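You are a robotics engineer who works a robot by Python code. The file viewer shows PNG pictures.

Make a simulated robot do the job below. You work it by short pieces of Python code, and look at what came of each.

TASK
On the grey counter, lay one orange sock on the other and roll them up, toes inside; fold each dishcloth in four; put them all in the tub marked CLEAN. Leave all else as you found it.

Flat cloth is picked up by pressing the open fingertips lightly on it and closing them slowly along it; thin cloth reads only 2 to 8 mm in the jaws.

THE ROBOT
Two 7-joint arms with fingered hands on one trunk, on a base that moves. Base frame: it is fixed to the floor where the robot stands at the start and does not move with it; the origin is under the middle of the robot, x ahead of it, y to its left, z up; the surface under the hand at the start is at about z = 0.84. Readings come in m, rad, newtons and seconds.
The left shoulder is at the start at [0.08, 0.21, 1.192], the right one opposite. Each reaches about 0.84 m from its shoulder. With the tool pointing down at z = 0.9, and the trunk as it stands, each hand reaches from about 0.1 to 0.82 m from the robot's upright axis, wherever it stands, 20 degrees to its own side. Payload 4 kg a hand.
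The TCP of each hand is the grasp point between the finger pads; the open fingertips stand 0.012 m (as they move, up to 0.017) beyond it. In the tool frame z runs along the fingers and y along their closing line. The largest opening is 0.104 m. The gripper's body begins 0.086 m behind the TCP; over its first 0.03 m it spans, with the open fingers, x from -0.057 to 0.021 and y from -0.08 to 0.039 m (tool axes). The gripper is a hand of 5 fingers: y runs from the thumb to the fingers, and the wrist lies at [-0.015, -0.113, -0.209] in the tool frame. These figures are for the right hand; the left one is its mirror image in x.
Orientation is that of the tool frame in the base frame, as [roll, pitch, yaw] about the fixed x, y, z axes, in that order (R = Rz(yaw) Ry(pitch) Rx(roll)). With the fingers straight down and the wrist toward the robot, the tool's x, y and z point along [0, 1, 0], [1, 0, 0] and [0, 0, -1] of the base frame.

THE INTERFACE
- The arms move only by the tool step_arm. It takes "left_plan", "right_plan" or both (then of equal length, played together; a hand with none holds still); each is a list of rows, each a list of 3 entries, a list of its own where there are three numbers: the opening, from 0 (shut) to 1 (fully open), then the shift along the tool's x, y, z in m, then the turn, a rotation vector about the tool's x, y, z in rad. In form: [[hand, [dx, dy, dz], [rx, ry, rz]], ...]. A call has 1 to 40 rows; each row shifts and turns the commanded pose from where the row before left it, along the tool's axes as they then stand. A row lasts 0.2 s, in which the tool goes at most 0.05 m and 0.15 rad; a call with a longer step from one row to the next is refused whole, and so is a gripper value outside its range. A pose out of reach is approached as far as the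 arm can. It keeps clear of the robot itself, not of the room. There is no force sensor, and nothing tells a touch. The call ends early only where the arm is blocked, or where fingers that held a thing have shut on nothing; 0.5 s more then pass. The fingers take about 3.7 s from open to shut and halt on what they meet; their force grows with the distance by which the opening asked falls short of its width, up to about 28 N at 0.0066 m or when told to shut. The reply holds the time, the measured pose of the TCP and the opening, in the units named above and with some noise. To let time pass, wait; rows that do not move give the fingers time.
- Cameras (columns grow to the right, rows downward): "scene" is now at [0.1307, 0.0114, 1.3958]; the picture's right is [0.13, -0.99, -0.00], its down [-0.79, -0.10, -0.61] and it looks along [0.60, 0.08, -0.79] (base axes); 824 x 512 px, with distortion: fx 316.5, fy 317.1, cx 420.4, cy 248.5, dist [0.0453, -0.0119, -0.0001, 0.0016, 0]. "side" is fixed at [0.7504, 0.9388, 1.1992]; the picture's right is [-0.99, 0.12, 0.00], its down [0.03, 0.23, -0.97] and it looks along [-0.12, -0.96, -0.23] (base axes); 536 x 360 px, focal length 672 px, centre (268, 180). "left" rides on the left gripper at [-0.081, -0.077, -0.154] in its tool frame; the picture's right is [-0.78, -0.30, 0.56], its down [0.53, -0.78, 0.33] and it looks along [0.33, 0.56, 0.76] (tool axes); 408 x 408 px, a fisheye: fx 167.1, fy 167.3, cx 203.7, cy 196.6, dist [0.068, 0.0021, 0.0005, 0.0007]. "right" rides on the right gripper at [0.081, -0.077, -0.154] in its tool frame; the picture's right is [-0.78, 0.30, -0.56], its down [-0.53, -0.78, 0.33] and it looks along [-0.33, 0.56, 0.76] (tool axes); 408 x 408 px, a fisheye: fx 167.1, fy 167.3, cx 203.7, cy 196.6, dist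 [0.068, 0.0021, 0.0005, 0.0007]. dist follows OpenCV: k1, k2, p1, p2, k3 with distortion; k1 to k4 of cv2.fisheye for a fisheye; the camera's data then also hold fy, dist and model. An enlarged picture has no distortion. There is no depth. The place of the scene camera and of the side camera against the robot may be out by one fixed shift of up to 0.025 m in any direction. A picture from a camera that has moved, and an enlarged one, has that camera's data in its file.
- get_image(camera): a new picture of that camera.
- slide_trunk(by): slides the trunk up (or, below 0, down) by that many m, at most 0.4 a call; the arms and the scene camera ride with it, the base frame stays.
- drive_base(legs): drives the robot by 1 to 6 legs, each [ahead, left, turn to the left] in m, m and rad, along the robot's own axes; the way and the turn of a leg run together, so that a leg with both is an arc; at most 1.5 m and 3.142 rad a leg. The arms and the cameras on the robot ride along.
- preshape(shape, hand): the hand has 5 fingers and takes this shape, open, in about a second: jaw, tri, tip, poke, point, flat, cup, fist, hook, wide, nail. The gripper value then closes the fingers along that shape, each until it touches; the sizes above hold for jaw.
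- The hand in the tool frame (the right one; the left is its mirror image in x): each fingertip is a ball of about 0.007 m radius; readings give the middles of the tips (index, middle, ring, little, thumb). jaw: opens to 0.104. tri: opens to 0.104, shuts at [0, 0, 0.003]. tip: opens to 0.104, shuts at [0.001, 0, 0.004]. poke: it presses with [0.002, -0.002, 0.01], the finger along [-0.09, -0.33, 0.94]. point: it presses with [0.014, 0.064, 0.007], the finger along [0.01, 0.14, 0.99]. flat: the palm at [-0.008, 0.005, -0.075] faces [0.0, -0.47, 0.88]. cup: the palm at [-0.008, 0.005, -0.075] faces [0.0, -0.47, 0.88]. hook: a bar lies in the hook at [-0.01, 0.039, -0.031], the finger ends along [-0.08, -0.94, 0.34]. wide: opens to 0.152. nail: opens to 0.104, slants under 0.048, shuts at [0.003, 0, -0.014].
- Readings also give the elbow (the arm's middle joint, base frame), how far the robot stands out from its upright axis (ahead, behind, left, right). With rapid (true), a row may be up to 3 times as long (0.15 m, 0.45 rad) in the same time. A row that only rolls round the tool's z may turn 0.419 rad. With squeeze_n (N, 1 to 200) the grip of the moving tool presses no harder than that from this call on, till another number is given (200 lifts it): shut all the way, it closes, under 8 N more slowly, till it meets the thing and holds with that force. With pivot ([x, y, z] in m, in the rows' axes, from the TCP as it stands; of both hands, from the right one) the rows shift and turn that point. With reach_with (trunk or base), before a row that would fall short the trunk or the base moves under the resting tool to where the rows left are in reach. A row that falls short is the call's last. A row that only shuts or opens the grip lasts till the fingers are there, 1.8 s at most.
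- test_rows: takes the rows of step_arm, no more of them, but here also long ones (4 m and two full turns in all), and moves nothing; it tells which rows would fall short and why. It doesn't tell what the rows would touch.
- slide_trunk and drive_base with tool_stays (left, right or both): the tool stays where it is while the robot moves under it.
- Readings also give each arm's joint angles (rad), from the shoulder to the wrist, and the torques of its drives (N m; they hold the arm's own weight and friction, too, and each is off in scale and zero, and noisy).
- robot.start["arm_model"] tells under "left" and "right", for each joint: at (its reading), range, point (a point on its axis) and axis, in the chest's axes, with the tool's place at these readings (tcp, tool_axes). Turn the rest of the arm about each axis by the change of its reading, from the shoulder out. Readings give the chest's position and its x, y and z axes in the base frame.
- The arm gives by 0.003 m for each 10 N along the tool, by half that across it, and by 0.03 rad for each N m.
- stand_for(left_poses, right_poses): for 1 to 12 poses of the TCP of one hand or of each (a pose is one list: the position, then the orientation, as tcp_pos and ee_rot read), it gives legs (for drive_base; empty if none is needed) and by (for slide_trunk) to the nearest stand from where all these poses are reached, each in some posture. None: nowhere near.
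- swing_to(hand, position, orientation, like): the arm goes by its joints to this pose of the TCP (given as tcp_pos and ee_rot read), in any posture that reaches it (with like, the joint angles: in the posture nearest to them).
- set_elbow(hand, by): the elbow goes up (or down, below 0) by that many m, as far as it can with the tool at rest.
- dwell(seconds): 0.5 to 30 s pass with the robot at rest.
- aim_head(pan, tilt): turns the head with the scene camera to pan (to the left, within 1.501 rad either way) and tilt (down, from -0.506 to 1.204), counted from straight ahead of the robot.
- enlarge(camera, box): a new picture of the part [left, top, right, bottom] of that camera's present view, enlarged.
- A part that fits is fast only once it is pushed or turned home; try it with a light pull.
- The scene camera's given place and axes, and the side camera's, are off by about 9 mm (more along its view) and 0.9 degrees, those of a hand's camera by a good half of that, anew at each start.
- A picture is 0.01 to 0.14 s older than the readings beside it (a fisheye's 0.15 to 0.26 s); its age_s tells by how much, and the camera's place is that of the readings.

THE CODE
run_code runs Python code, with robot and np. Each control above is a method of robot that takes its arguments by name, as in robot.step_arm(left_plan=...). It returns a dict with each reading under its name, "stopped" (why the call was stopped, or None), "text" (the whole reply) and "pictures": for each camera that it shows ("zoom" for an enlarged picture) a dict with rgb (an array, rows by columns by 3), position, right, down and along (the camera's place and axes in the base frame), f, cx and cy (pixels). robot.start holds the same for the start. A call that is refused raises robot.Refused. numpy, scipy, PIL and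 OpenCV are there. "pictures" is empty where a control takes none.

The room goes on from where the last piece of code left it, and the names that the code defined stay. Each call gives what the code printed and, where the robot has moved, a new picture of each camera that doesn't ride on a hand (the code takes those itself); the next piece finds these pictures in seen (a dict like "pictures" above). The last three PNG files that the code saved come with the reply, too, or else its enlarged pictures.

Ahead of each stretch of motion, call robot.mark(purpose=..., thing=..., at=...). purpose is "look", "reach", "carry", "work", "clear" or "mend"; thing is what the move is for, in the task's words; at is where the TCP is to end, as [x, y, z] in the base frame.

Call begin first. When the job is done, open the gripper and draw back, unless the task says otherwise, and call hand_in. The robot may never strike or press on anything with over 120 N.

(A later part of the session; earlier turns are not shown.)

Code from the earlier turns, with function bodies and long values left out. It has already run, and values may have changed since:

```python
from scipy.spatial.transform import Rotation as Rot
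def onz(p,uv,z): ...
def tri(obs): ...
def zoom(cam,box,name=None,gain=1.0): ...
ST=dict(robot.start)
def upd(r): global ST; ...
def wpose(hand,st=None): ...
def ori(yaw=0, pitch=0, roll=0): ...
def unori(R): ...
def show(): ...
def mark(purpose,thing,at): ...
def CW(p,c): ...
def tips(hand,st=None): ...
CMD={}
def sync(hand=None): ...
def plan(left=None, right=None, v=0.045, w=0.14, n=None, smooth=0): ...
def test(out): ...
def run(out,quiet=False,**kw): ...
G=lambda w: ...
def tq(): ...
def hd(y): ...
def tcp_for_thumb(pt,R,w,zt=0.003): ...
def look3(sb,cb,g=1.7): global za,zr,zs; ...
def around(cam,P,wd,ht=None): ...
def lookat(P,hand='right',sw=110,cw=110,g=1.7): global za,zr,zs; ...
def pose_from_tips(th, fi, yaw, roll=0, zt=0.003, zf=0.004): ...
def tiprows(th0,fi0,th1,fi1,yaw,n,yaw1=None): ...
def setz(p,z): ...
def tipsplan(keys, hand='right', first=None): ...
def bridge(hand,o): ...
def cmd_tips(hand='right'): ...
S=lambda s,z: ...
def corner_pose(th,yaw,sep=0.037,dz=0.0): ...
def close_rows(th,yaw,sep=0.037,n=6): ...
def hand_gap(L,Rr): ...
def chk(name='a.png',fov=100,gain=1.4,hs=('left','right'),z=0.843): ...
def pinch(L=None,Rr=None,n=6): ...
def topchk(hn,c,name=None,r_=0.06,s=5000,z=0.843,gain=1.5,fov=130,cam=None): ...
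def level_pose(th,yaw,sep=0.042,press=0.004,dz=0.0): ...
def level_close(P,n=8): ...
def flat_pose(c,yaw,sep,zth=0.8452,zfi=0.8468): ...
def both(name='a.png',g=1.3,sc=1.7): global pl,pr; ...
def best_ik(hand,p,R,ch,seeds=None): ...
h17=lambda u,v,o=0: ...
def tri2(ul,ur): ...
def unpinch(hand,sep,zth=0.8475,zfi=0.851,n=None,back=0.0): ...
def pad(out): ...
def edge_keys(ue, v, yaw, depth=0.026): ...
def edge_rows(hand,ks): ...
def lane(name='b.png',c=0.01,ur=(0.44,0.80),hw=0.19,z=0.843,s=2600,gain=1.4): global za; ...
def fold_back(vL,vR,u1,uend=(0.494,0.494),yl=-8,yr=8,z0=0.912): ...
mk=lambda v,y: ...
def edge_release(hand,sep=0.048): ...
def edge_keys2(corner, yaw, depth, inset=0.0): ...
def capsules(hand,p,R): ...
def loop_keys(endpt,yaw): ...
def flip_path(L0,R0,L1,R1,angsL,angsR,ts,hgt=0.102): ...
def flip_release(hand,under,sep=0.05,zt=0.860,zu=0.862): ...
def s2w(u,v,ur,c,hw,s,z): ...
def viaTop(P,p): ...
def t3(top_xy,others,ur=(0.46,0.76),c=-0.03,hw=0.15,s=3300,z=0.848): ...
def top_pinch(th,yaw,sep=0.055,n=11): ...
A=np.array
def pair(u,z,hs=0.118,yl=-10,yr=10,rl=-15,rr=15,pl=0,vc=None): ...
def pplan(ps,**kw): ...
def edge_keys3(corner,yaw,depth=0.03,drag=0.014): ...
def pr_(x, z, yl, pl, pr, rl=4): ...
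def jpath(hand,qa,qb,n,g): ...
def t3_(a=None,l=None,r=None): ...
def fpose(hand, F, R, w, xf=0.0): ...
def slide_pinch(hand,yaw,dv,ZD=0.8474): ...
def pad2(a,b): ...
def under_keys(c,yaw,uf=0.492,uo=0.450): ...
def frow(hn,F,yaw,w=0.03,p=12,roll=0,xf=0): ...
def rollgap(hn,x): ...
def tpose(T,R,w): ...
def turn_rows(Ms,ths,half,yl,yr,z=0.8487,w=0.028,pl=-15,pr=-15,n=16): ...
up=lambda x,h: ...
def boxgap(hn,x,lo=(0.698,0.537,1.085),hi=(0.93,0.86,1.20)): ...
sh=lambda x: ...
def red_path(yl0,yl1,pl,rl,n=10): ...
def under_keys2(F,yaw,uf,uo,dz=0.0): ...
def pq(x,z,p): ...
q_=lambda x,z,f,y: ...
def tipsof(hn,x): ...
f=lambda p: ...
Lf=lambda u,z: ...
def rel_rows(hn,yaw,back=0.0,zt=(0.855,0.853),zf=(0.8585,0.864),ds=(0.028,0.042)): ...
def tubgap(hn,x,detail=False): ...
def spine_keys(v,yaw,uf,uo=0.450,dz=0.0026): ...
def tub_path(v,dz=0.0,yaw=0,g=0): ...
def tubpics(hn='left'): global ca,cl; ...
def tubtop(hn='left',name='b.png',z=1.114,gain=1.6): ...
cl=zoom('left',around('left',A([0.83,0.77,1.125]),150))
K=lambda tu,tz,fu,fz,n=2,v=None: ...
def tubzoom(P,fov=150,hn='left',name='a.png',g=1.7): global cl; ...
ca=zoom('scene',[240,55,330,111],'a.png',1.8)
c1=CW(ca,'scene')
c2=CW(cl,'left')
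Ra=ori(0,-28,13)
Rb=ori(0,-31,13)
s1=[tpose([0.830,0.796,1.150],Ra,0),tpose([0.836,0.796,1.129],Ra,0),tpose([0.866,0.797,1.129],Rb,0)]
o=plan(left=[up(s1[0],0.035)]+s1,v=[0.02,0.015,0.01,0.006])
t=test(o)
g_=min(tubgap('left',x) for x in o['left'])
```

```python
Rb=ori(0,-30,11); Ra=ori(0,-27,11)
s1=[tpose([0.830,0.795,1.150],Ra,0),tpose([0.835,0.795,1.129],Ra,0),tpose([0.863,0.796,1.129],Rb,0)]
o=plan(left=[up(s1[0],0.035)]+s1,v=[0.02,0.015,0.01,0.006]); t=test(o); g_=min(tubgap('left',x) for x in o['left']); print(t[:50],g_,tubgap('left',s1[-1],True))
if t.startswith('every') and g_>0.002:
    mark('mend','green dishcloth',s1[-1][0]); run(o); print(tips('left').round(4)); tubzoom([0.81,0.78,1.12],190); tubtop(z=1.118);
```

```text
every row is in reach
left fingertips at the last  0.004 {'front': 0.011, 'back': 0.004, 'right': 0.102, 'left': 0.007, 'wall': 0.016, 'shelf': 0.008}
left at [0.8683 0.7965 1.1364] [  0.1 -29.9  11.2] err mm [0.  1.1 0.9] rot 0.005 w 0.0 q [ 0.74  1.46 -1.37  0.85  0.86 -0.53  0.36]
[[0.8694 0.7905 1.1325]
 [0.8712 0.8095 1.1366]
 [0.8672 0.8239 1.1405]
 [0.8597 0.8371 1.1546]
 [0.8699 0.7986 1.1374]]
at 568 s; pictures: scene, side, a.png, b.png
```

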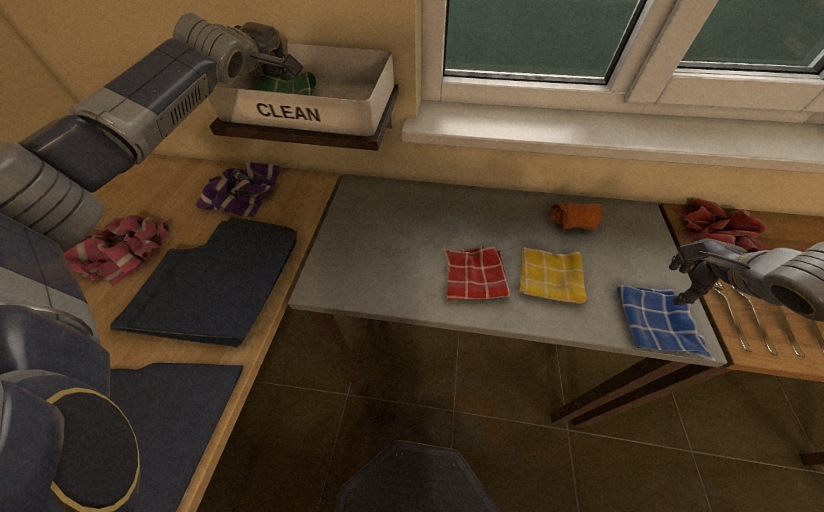

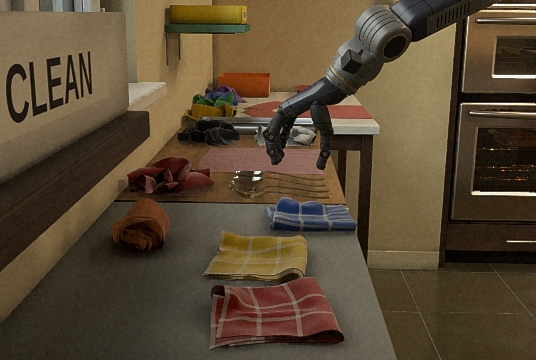

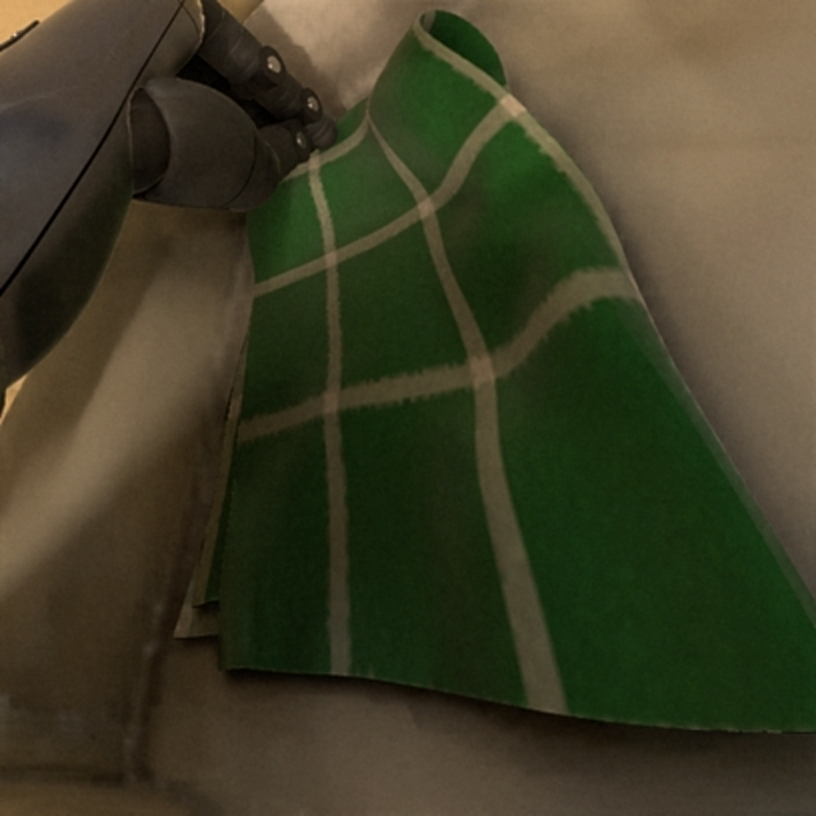

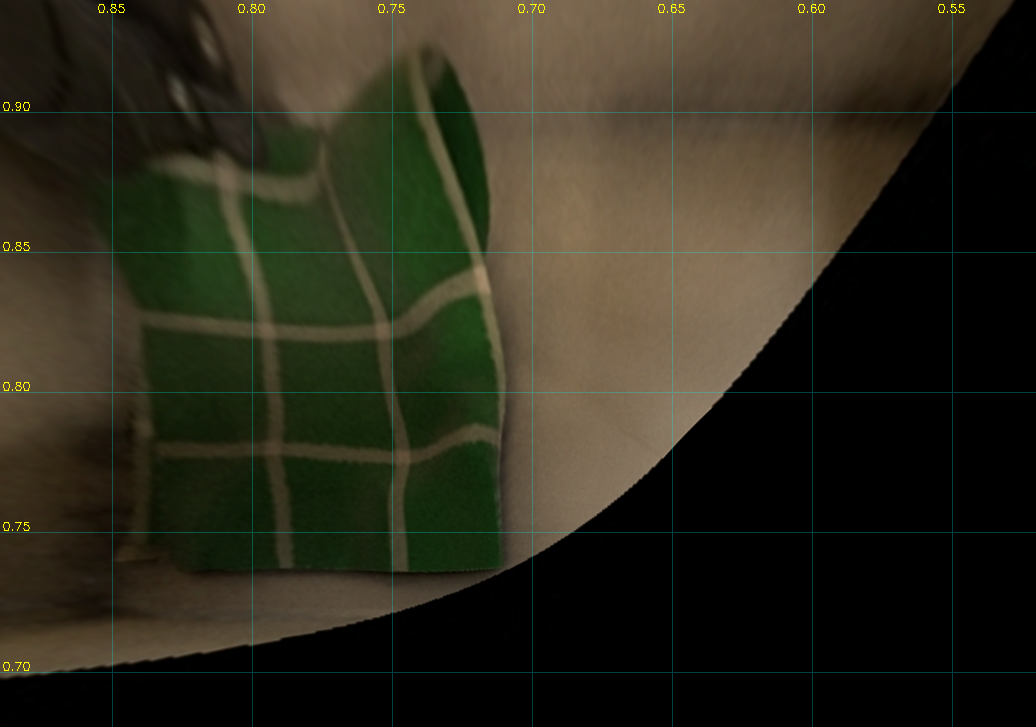

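```python
tl=A(ST['left_fingertips']); print(tl.round(4))
def shutpose(F,R): return (A(F)-R@tl[0],R,0)
Ra=ori(0,-24,3); Rb=ori(0,-29,3)
s1=[shutpose([0.862,0.787,1.143],ori(0,-27,7)),shutpose([0.836,0.783,1.141],Ra),shutpose([0.838,0.783,1.1283],Ra),shutpose([0.877,0.783,1.1283],Rb)]
for x in s1: print(tubgap('left',x,True),(x[0]+tl@x[1].T).round(4).tolist())
o=plan(left=s1,v=[0.012,0.015,0.008,0.006]); t=test(o); g_=min(tubgap('left',x) for x in o['left']); print(t[:50],g_)
```

```text
[[-0.0067 -0.001   0.0027]
 [ 0.0125  0.0026  0.0038]
 [ 0.0276  0.0011  0.0013]
 [ 0.0437  0.0017 -0.0118]
 [ 0.0021  0.0019  0.0003]]
{'front': 0.028, 'back': 0.012, 'right': 0.12, 'left': 0.007, 'wall': 0.021, 'shelf': 0.02} [[0.862, 0.787, 1.143], [0.8646, 0.8062, 1.1457], [0.8613, 0.8209, 1.1489], [0.8551, 0.8353, 1.1625], [0.863, 0.7954, 1.1474]]
{'front': 0.029, 'back': 0.033, 'right': 0.133, 'left': 0.01, 'wall': 0.044, 'shelf': 0.018} [[0.836, 0.783, 1.141], [0.8393, 0.8022, 1.1424], [0.8366, 0.8172, 1.1448], [0.8315, 0.8326, 1.1577], [0.8375, 0.7917, 1.1448]]
{'front': 0.017, 'back': 0.03, 'right': 0.127, 'left': 0.009, 'wall': 0.042, 'shelf': 0.005} [[0.838, 0.783, 1.1283], [0.8413, 0.8022, 1.1297], [0.8386, 0.8172, 1.1321], [0.8335, 0.8326, 1.145], [0.8395, 0.7917, 1.1321]]
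{'front': 0.014, 'back': -0.004, 'right': 0.121, 'left': 0.009, 'wall': 0.008, 'shelf': 0.005} [[0.877, 0.783, 1.1283], [0.8802, 0.8022, 1.13], [0.8773, 0.8172, 1.1321], [0.8711, 0.8326, 1.1446], [0.8782, 0.7917, 1.1322]]
every row is in reach
left fingertips at the last  -0.004
at 571 s; pictures: scene, side
```

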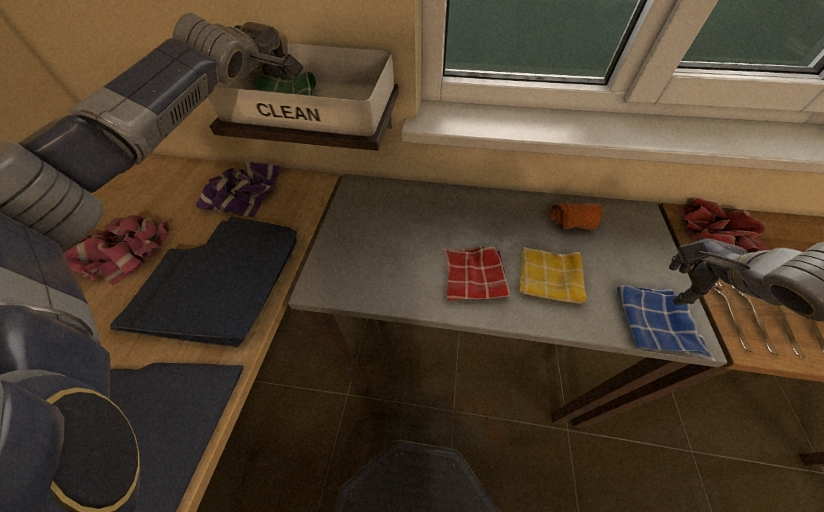

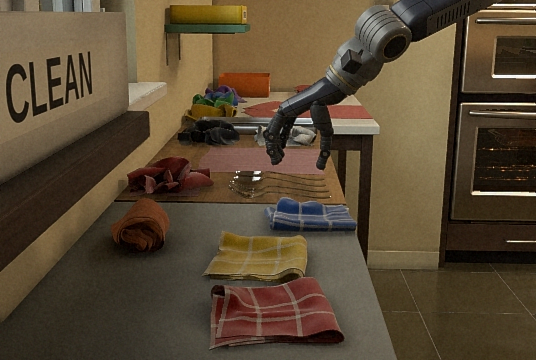

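```python
s1[-1]=shutpose([0.872,0.783,1.1283],Rb)
o=plan(left=s1,v=[0.012,0.015,0.008,0.006])
mark('mend','green dishcloth',s1[-1][0]); run(o); print(tips('left').round(4)); tubzoom([0.81,0.78,1.12],190); tubtop(z=1.118);
```

```text
left at [0.8713 0.7911 1.1322] [  0.1 -29.    3.1] err mm [-0.1  1.6  0.8] rot 0.003 w 0.0 q [ 0.73  1.44 -1.29  0.76  1.18 -0.52  0.06]
[[0.8699 0.7846 1.1296]
 [0.8738 0.8029 1.13  ]
 [0.8721 0.8187 1.1329]
 [0.866  0.8328 1.1451]
 [0.8772 0.7935 1.1372]]
at 574 s; pictures: scene, side, a.png, b.png
```

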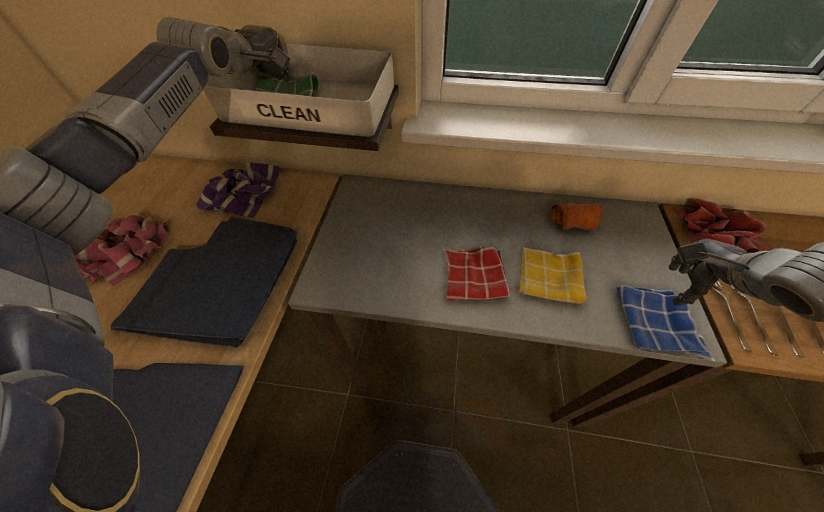

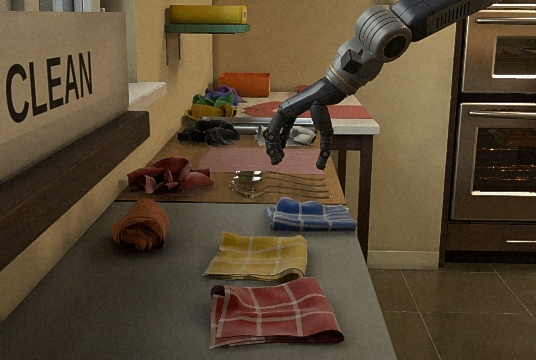

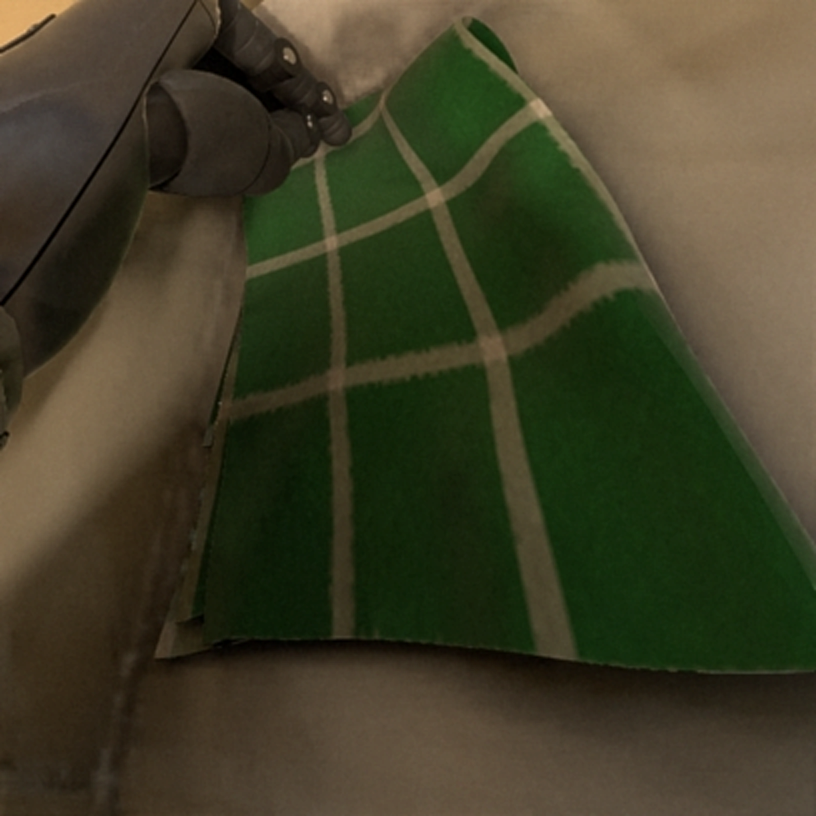

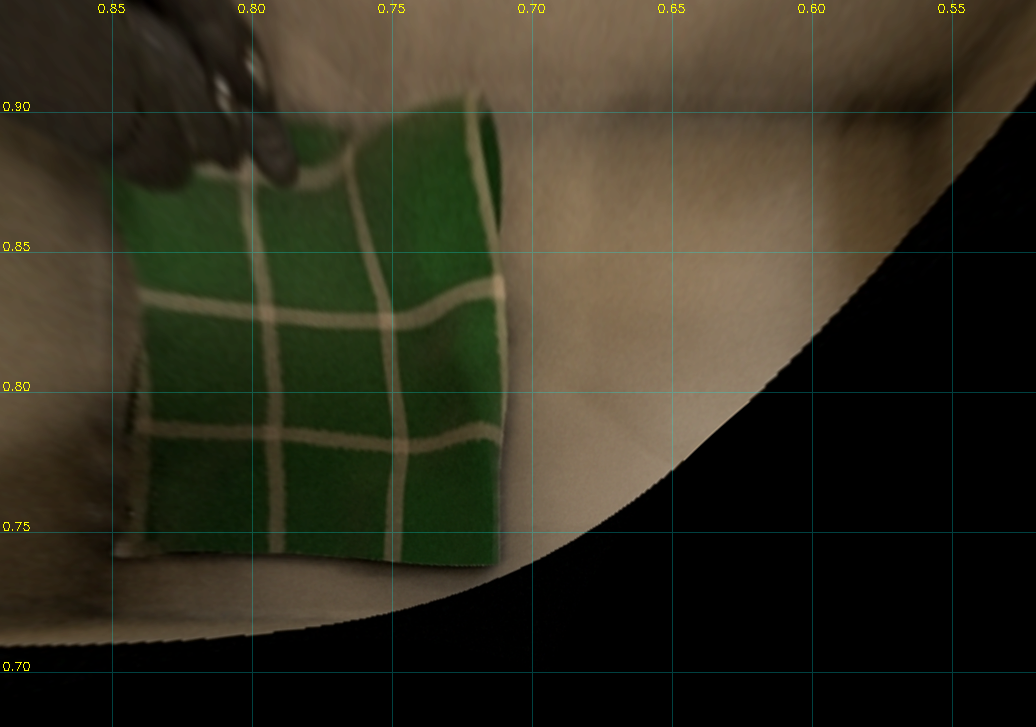

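```python
ws=[(A([0.866,0.789,1.18]),ori(0,-27,3),0),(A([0.83,0.77,1.245]),ori(-2,-20,2),G(0.015))]
o=plan(left=ws,v=[0.018,0.035],smooth=1); print(test(o)[:50],min(tubgap('left',x) for x in o['left']))
mark('clear','green dishcloth',ws[-1][0]); run(o); tubzoom([0.80,0.77,1.125],120,name='c.png'); tubtop(z=1.12)
ws=[(A([0.68,0.64,1.245]),ori(-6,-12,0),G(0.03)),(A([0.59,0.45,1.09]),ori(-8,-4,0),G(0.04)),(A([0.55,0.33,0.915]),ori(-8,3,0),G(0.045))]
o=plan(left=ws,v=0.048,smooth=3); t=test(o); print(t[:50],min(tubgap('left',x) for x in o['left']),len(o['left']))
if t.startswith('every'):
    mark('reach','red dishcloth',[0.55,0.32,0.855]); run(o)
    upd(robot.preshape(shape='tip',hand='left')); show(); print(np.round(ST['left_fingertips'],4))
    topchk('left',[0.59,0.32,0],'a.png',r_=0.11,s=4000,z=0.848,fov=200)
```

```text
every row is in reach
left fingertips at the last  0.006
left at [0.8303 0.7708 1.2459] [ -2. -20.   2.] err mm [0.3 0.8 0.9] rot 0.0 w 0.0158 q [ 0.74  1.7  -1.22  0.79  1.36 -0.91  0.02]
every row is in reach
left fingertips at the last  0.031 16
left at [0.5499 0.33   0.9142] [-8.   3.   0.3] err mm [-0.1  0.  -0.8] rot 0.005 w 0.0442 q [ 0.11  1.26 -1.77  1.54  0.65 -1.28  1.5 ]
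left [0.55   0.3303 0.9149] [-7.9  3.   0.3] w 0.0986 q [ 0.11  1.26 -1.77  1.54  0.66 -1.28  1.5 ] elb [0.44 0.66 1.18]
right [ 0.574  -0.0321  0.9482] [-15.2  -2.9   0.2] w 0.059 q [ 1.4   1.55 -2.    1.68  0.87 -0.63  0.99] elb [ 0.19 -0.11  1.27]
base [0.078 0.393] -0.006 chest z 1.2717 t 582.4 stopped None
[[-0.0006  0.0587  0.0017]
 [ 0.0095 -0.0035 -0.0454]
 [ 0.0247 -0.0077 -0.0533]
 [ 0.0364 -0.009  -0.0572]
 [-0.0001 -0.0596  0.0014]]
at 582 s; pictures: scene, side, c.png, b.png, a.png
```

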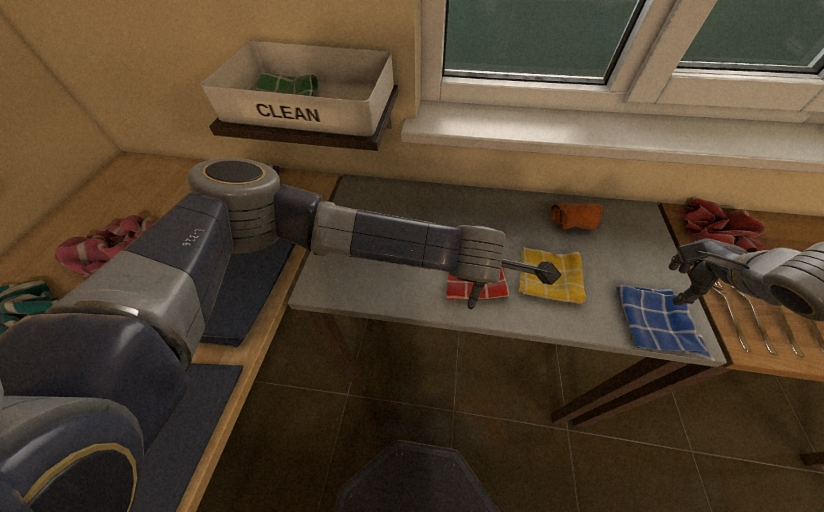

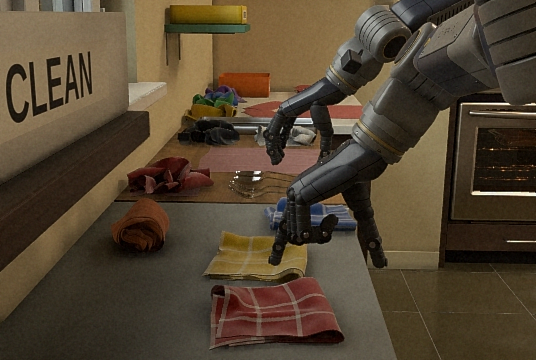

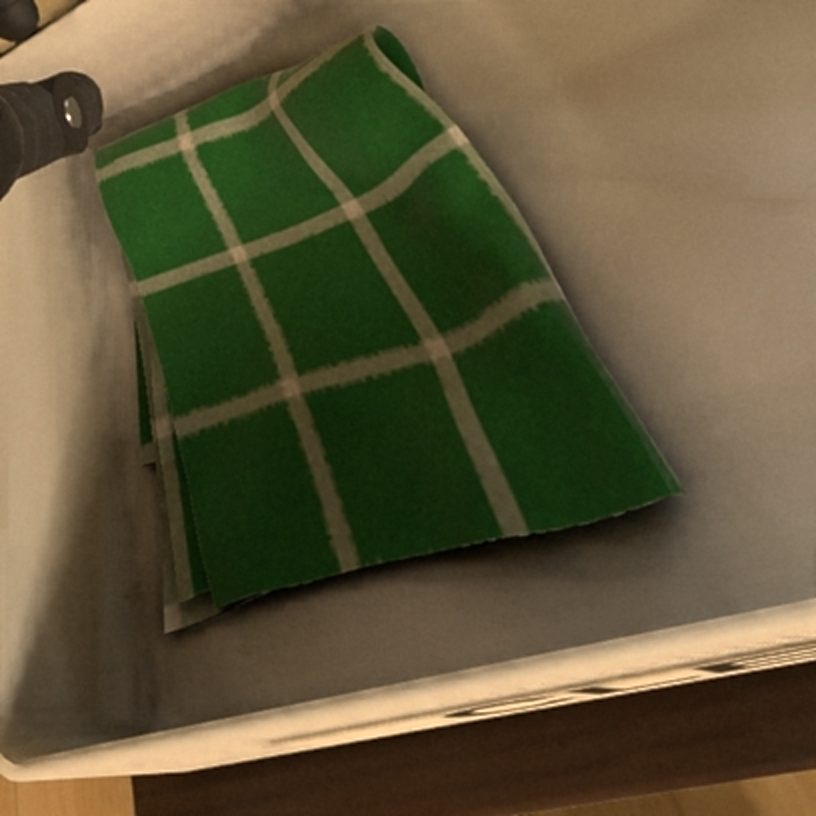

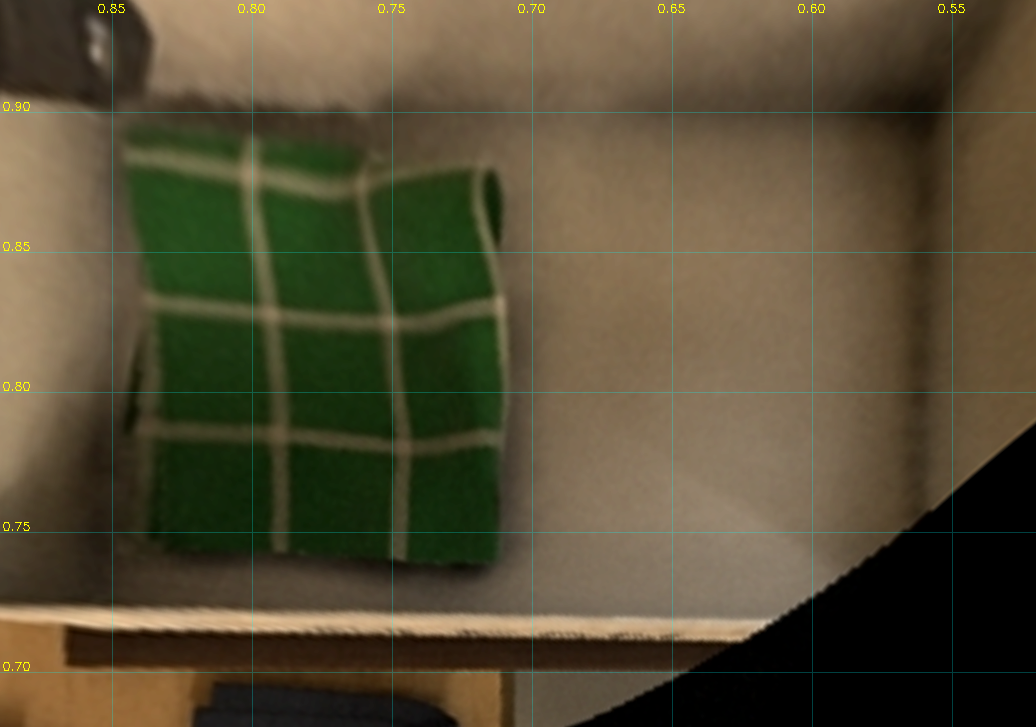

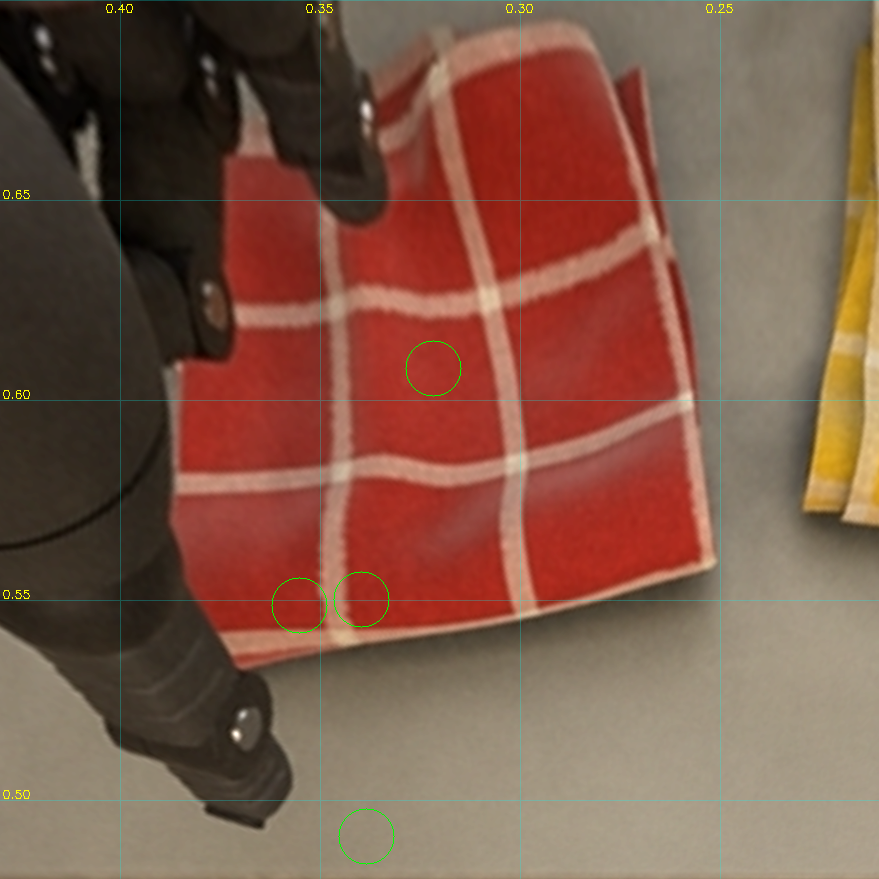

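```python
CMD['left']=(CMD['left'][0],CMD['left'][1],1.0)
def drag_pinch(F0,v1,yaw,uf=0.517,sep0=0.092,dz=0.0026):
    sk=spine_keys(v1,yaw,uf,0.450,dz); d=hd(yaw); zf=0.8477+dz; F0=setz(A([*F0,0]),zf); F1=sk[0][1]
    T_=lambda F,s,z: setz(F-d*s,z)
    ks=[(T_(F0,sep0+0.008,zf+0.03),setz(F0,zf+0.024),yaw,0),(T_(F0,sep0,0.856),F0,yaw,3)]
    # the thumb stays above the counter until it has passed the edge
    s=sep0-0.008; um=0.466+s*d[0]
    if F0[0]>um+0.004:
        k=(F0[0]-um)/(F0[0]-F1[0]); Fm=F0+(F1-F0)*k; ks.append((T_(Fm,s,0.853),Fm,yaw,max(2,int(np.ceil(np.linalg.norm(Fm-F0)/0.013)))))
    ks.append((sk[0][0],sk[0][1],yaw,4))
    return ks+sk[1:]
ks=drag_pinch((0.571,0.322),0.338,-6)
P0,rows=edge_rows('left',ks)
o=plan(left=[P0]+rows+[(rows[-1][0],rows[-1][1],0)],v=[0.025]+[0.045]*(len(rows)+1)); t=test(o); print(t[:50],len(o['left']))
for x in o['left']:
    p,R,g=x; w=g*0.104; print((p+R@A([0,-0.008-w/2,0.003])).round(4),(p+R@A([0,0.007+w/2,0.004])).round(4),unori(R)[1].round(),round(w,3))
```

```text
every row is in reach
left fingertips at the last  23
[0.4811 0.3353 0.8977] [0.5895 0.322  0.8911] 3.0 0.094
[0.4716 0.3324 0.8803] [0.5709 0.322  0.8743] 3.0 0.085
[0.4743 0.3322 0.8722] [0.5709 0.322  0.8663] 3.0 0.082
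[0.4769 0.3319 0.8641] [0.5709 0.322  0.8583] 3.0 0.08
[0.4796 0.3316 0.856 ] [0.5709 0.322  0.8503] 3.0 0.077
[0.4728 0.3338 0.8545] [0.5602 0.3246 0.8503] 2.0 0.073
[0.4661 0.3359 0.853 ] [0.5494 0.3271 0.8503] 1.0 0.069
[0.4621 0.3374 0.8476] [0.5413 0.3291 0.8503] -3.0 0.065
[0.4581 0.3389 0.8423] [0.5332 0.331  0.8503] -7.0 0.061
[0.4541 0.3404 0.8369] [0.525  0.333  0.8503] -11.0 0.058
[0.4501 0.3419 0.8315] [0.5169 0.3349 0.8503] -16.0 0.055
[0.4538 0.3415 0.8315] [0.5159 0.335  0.8503] -18.0 0.05
[0.4576 0.3411 0.8315] [0.5149 0.3351 0.8503] -19.0 0.046
[0.4613 0.3407 0.8315] [0.5139 0.3352 0.8503] -21.0 0.041
[0.4651 0.3404 0.8315] [0.5129 0.3353 0.8503] -22.0 0.037
[0.4656 0.3403 0.8319] [0.5079 0.3359 0.8503] -25.0 0.031
[0.4661 0.3403 0.8322] [0.5029 0.3364 0.8503] -27.0 0.026
[0.4666 0.3402 0.8325] [0.4978 0.3369 0.8503] -31.0 0.021
[0.4678 0.3401 0.8355] [0.4953 0.3372 0.8504] -30.0 0.016
[0.4691 0.3399 0.8385] [0.4928 0.3374 0.8505] -29.0 0.012
[0.4703 0.3398 0.8405] [0.4913 0.3376 0.8508] -28.0 0.008
[0.4716 0.3397 0.8425] [0.4898 0.3378 0.8511] -28.0 0.005
[0.4739 0.3394 0.8438] [0.4875 0.338  0.8498] -28.0 0.0
at 582 s; pictures: scene, side
```

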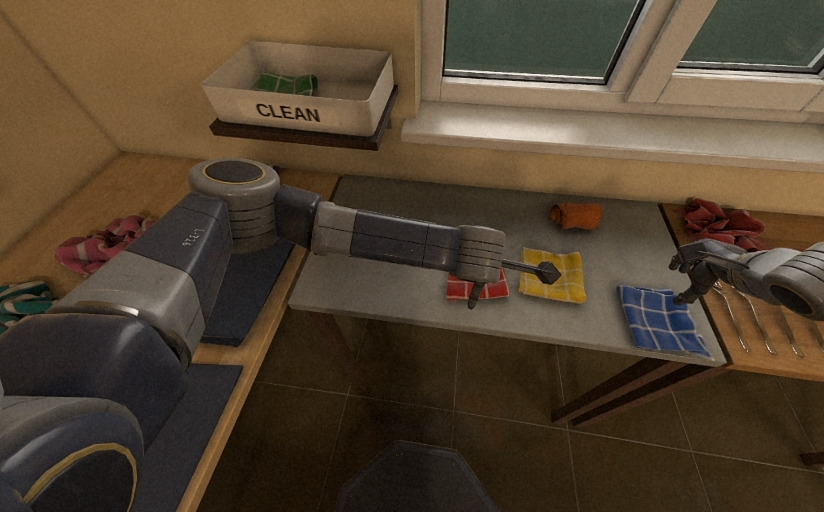

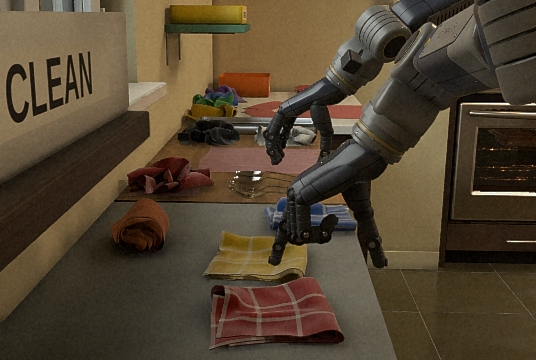

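```python
o=plan(left=[P0]+rows[:9],v=[0.025]+[0.045]*9,n=[4]+[0]*9)
mark('reach','red dishcloth',rows[-1][0]); run(o); print(np.round(ST['left_fingertips'],4)[[0,4]],tips('left')[[0,4]].round(4))
topchk('left',[0.53,0.33,0],'a.png',r_=0.11,s=4000,z=0.848,fov=200);
```

```text
left at [0.4841 0.3395 0.8443] [ -6.  -16.4   0.2] err mm [ 1.1  1.  -0.1] rot 0.003 w 0.0547 q [ 0.05  1.01 -2.11  1.63  0.01 -1.49  2.02]
[[ 0.0002  0.0339  0.0038]
 [-0.0006 -0.0349  0.003 ]] [[0.5176 0.3362 0.8502]
 [0.4516 0.3423 0.8316]]
at 586 s; pictures: scene, side, a.png
```

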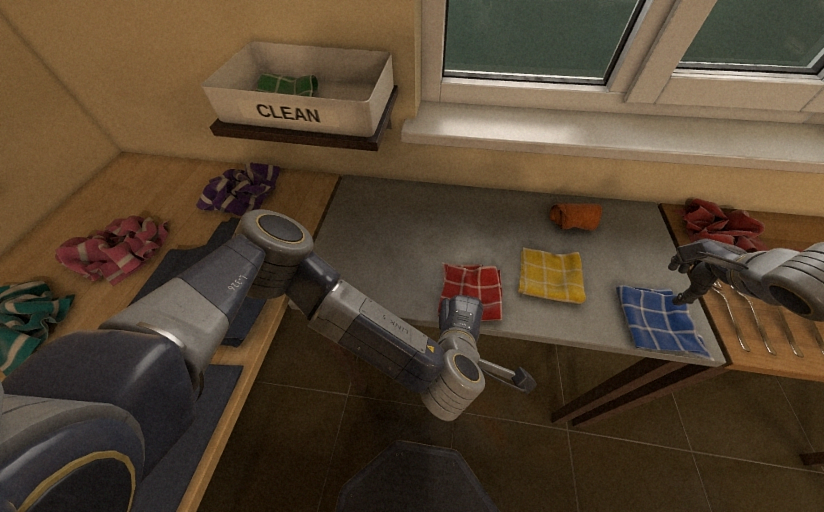

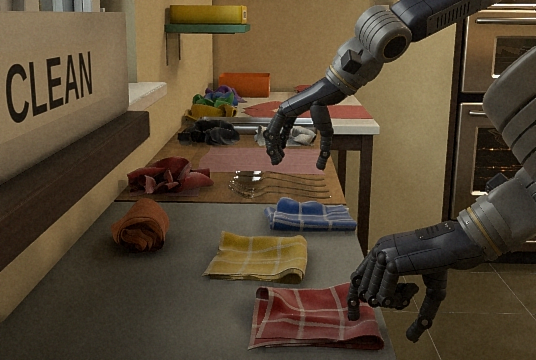

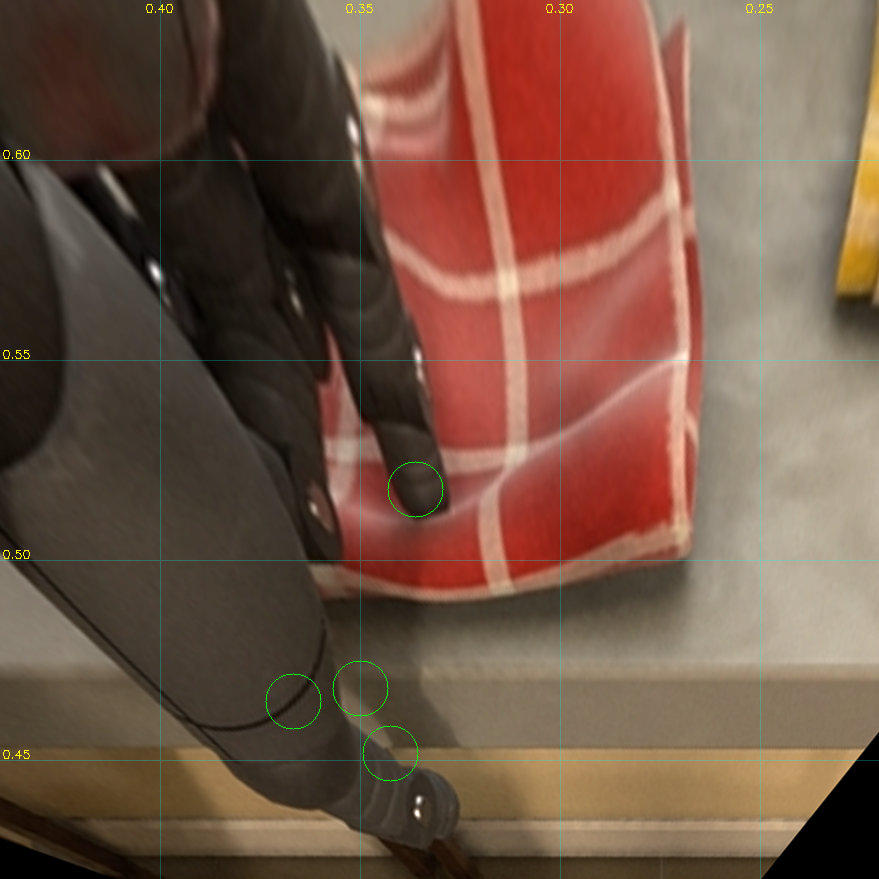

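```python
o=plan(left=rows[9:]+[(rows[-1][0],rows[-1][1],0)]); run(o,squeeze_n=10); print(np.round(ST['left_fingertips'],4)[[0,4]])
p,R=wpose('left')
if Rot.from_matrix(R.T@CMD['left'][1]).magnitude()>0.02: sync('left')
tubzoom(p,130,name='a.png',g=1.4)
```

```text
left at [0.4812 0.3402 0.8519] [ -5.9 -27.9  -0. ] err mm [1.7 1.4 1.8] rot 0.003 w 0.0061 q [-0.01  0.96 -2.19  1.61 -0.19 -1.64  2.14]
[[-0.0027  0.0074  0.0035]
 [-0.0006 -0.0093  0.0022]]
at 589 s; pictures: scene, side, a.png
```

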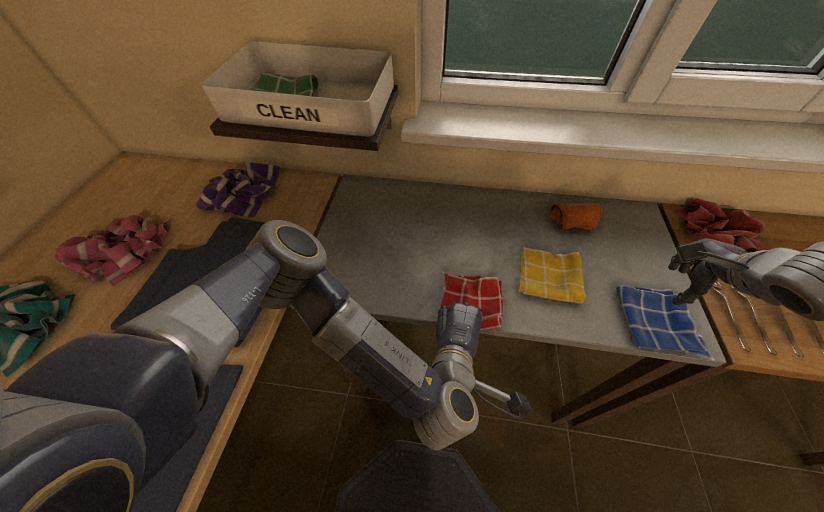

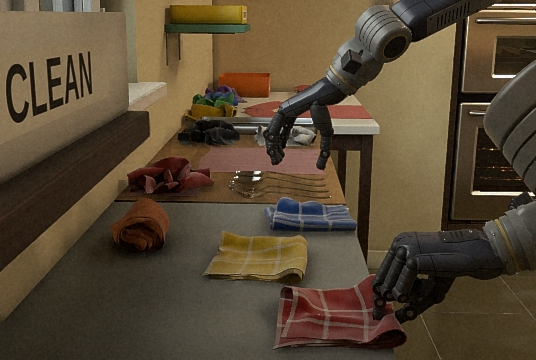

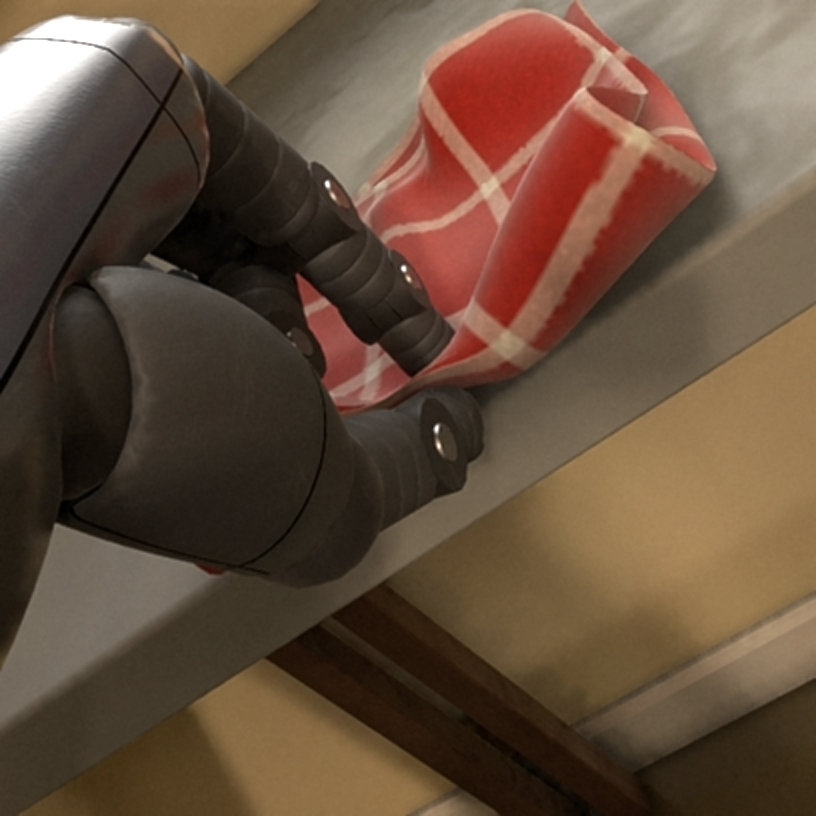

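```python
ws=[(A([0.492,0.339,0.89]),ori(-5,-26,0),0),(A([0.53,0.342,0.955]),ori(-4,-22,0),0)]
o=plan(left=ws,v=[0.013,0.02],smooth=1); t=test(o); print(t[:50])
mark('carry','red dishcloth',[0.79,0.635,1.148]); run(o); print(np.round(ST['left_fingertips'],4)[[0,4]])
if ST['left_gripper_width']>0.003:
    ws=[(A([0.555,0.36,1.0]),ori(-3,-20,0),0),(A([0.59,0.48,1.13]),ori(-2,-20,0),0)]
    o=plan(left=ws,v=[0.025,0.035],smooth=1); run(o); print(np.round(ST['left_fingertips'],4)[[0,4]])
P_=wpose('left')[0]
ca=zoom('scene',around('scene',P_-[0,0,0.05],200),'b.png',1.4); tubzoom(P_-[0,0,0.06],150,name='a.png',g=1.4)
```

```text
every row is in reach
left fingertips at the last 
left at [0.531  0.3429 0.9553] [ -4.1 -21.9  -0. ] err mm [1.  0.9 0.3] rot 0.002 w 0.0066 q [ 0.1   1.2  -1.93  1.8   0.12 -1.6   1.87]
[[-0.0005  0.0062  0.0039]
 [ 0.0007 -0.0095  0.0016]]
left at [0.591  0.4806 1.1306] [ -2.1 -19.9   0.1] err mm [1.  0.6 0.6] rot 0.003 w 0.0066 q [ 0.65  1.59 -1.5   2.07  0.64 -1.44  1.43]
[[-0.0005  0.0062  0.0039]
 [ 0.0007 -0.0095  0.0016]]
at 594 s; pictures: scene, side, b.png, a.png
```

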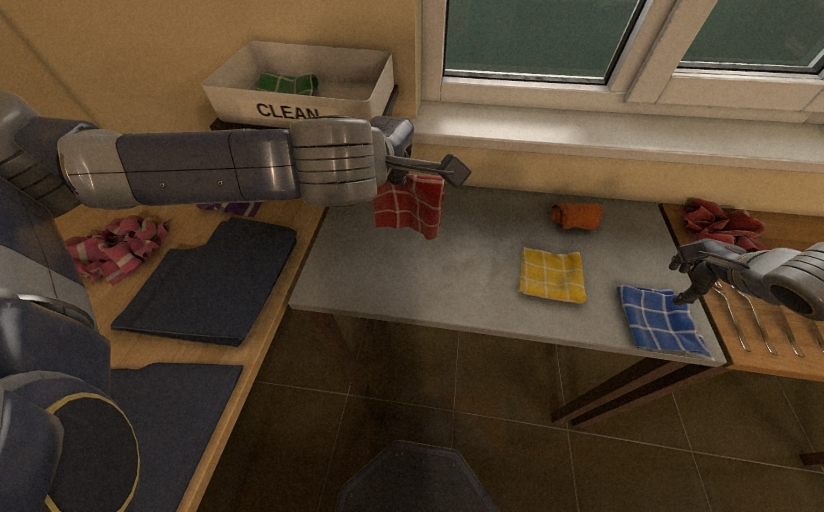

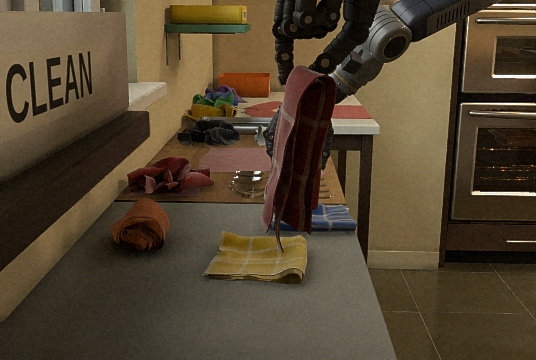

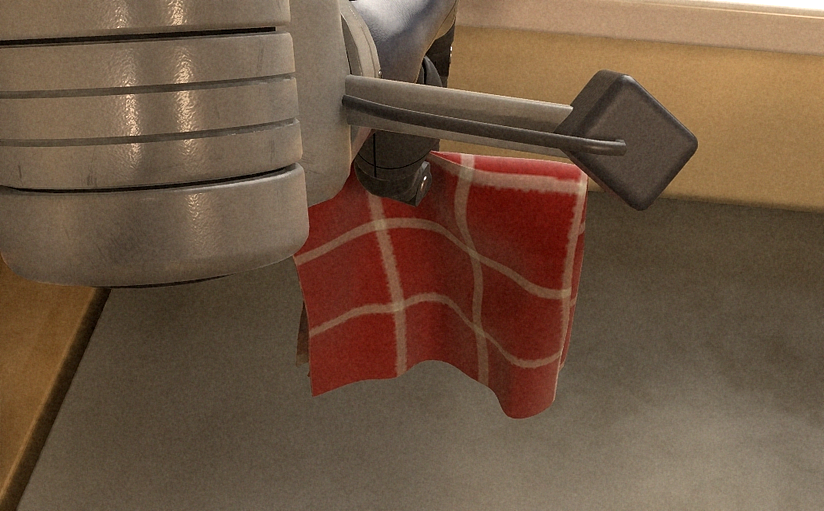

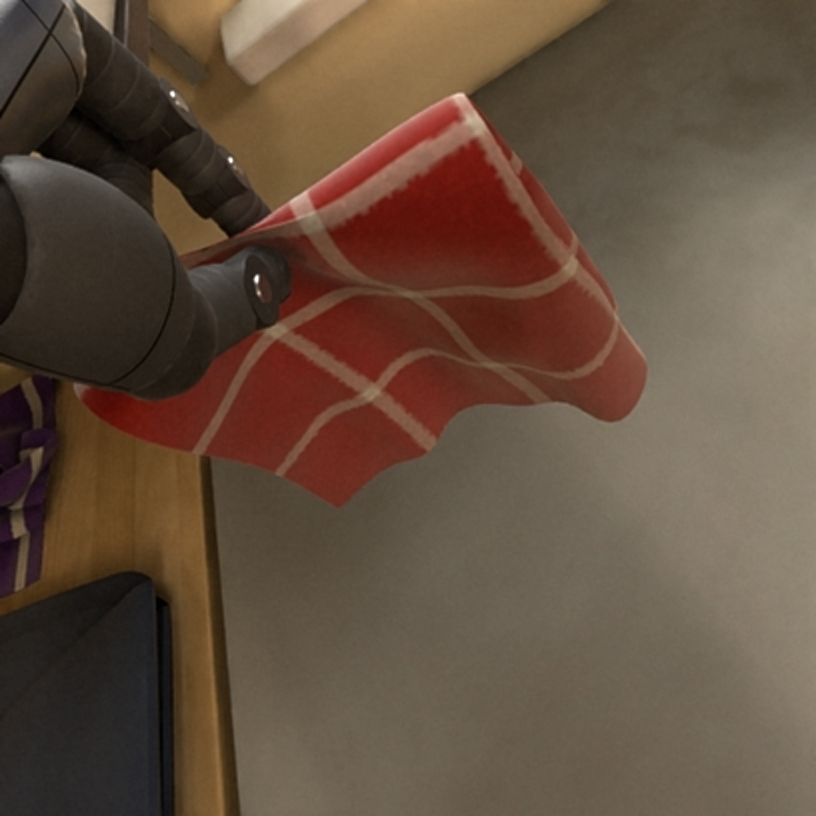

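```python
def pathA(v,zf,yaw=0,ue=0.888):
    o_=lambda pt: ori(yaw,pt,0); d=ue-0.888
    return [(A([0.63,v-0.025,1.29]),o_(-20),0),(A([0.72,v,1.335]),o_(-22),0),(A([0.80,v,1.33]),o_(-24),0),(A([0.853,v,1.30]),o_(-27),0),(A([0.864+d*0.5,v,zf+0.145]),o_(-28),0),(A([0.853+d,v,zf+0.115]),o_(-26),0),
            (A([0.826+d,v,zf+0.090]),o_(-20),0),(A([0.802+d,v,zf+0.066]),o_(-13),0),(A([0.791+d,v,zf+0.046]),o_(-7),0),(A([0.787+d,v,zf+0.030]),o_(-3),0)]
ws=pathA(0.634,1.115)
o=plan(left=ws,v=[0.04,0.04,0.035,0.025,0.018,0.013,0.013,0.012,0.01,0.009],smooth=1); print(len(o['left']),test(o)[:50],[tubgap('left',x) for x in ws])
o=plan(left=ws[:7],v=[0.04,0.04,0.035,0.025,0.018,0.013,0.013],smooth=1); t=test(o)
if t.startswith('every') and min(tubgap('left',x) for x in o['left'])>0.008:
    run(o); tubzoom([0.84,0.63,1.15],170); tubtop(z=1.118); zoom('scene',[215,10,425,140],'c.png',1.5)
```

```text
32 every row is in reach
left fingertips at the last  [0.123, 0.14, 0.08, 0.03, 0.02, 0.029, 0.051, 0.029, 0.015, 0.01]
left at [0.8263 0.6355 1.2048] [  0.1 -20.    0. ] err mm [ 0.3  1.5 -0.2] rot 0.002 w 0.0066 q [ 0.59  1.56 -1.17  1.07  0.93 -1.01  0.49]
at 602 s; pictures: scene, side, a.png, b.png, c.png
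```

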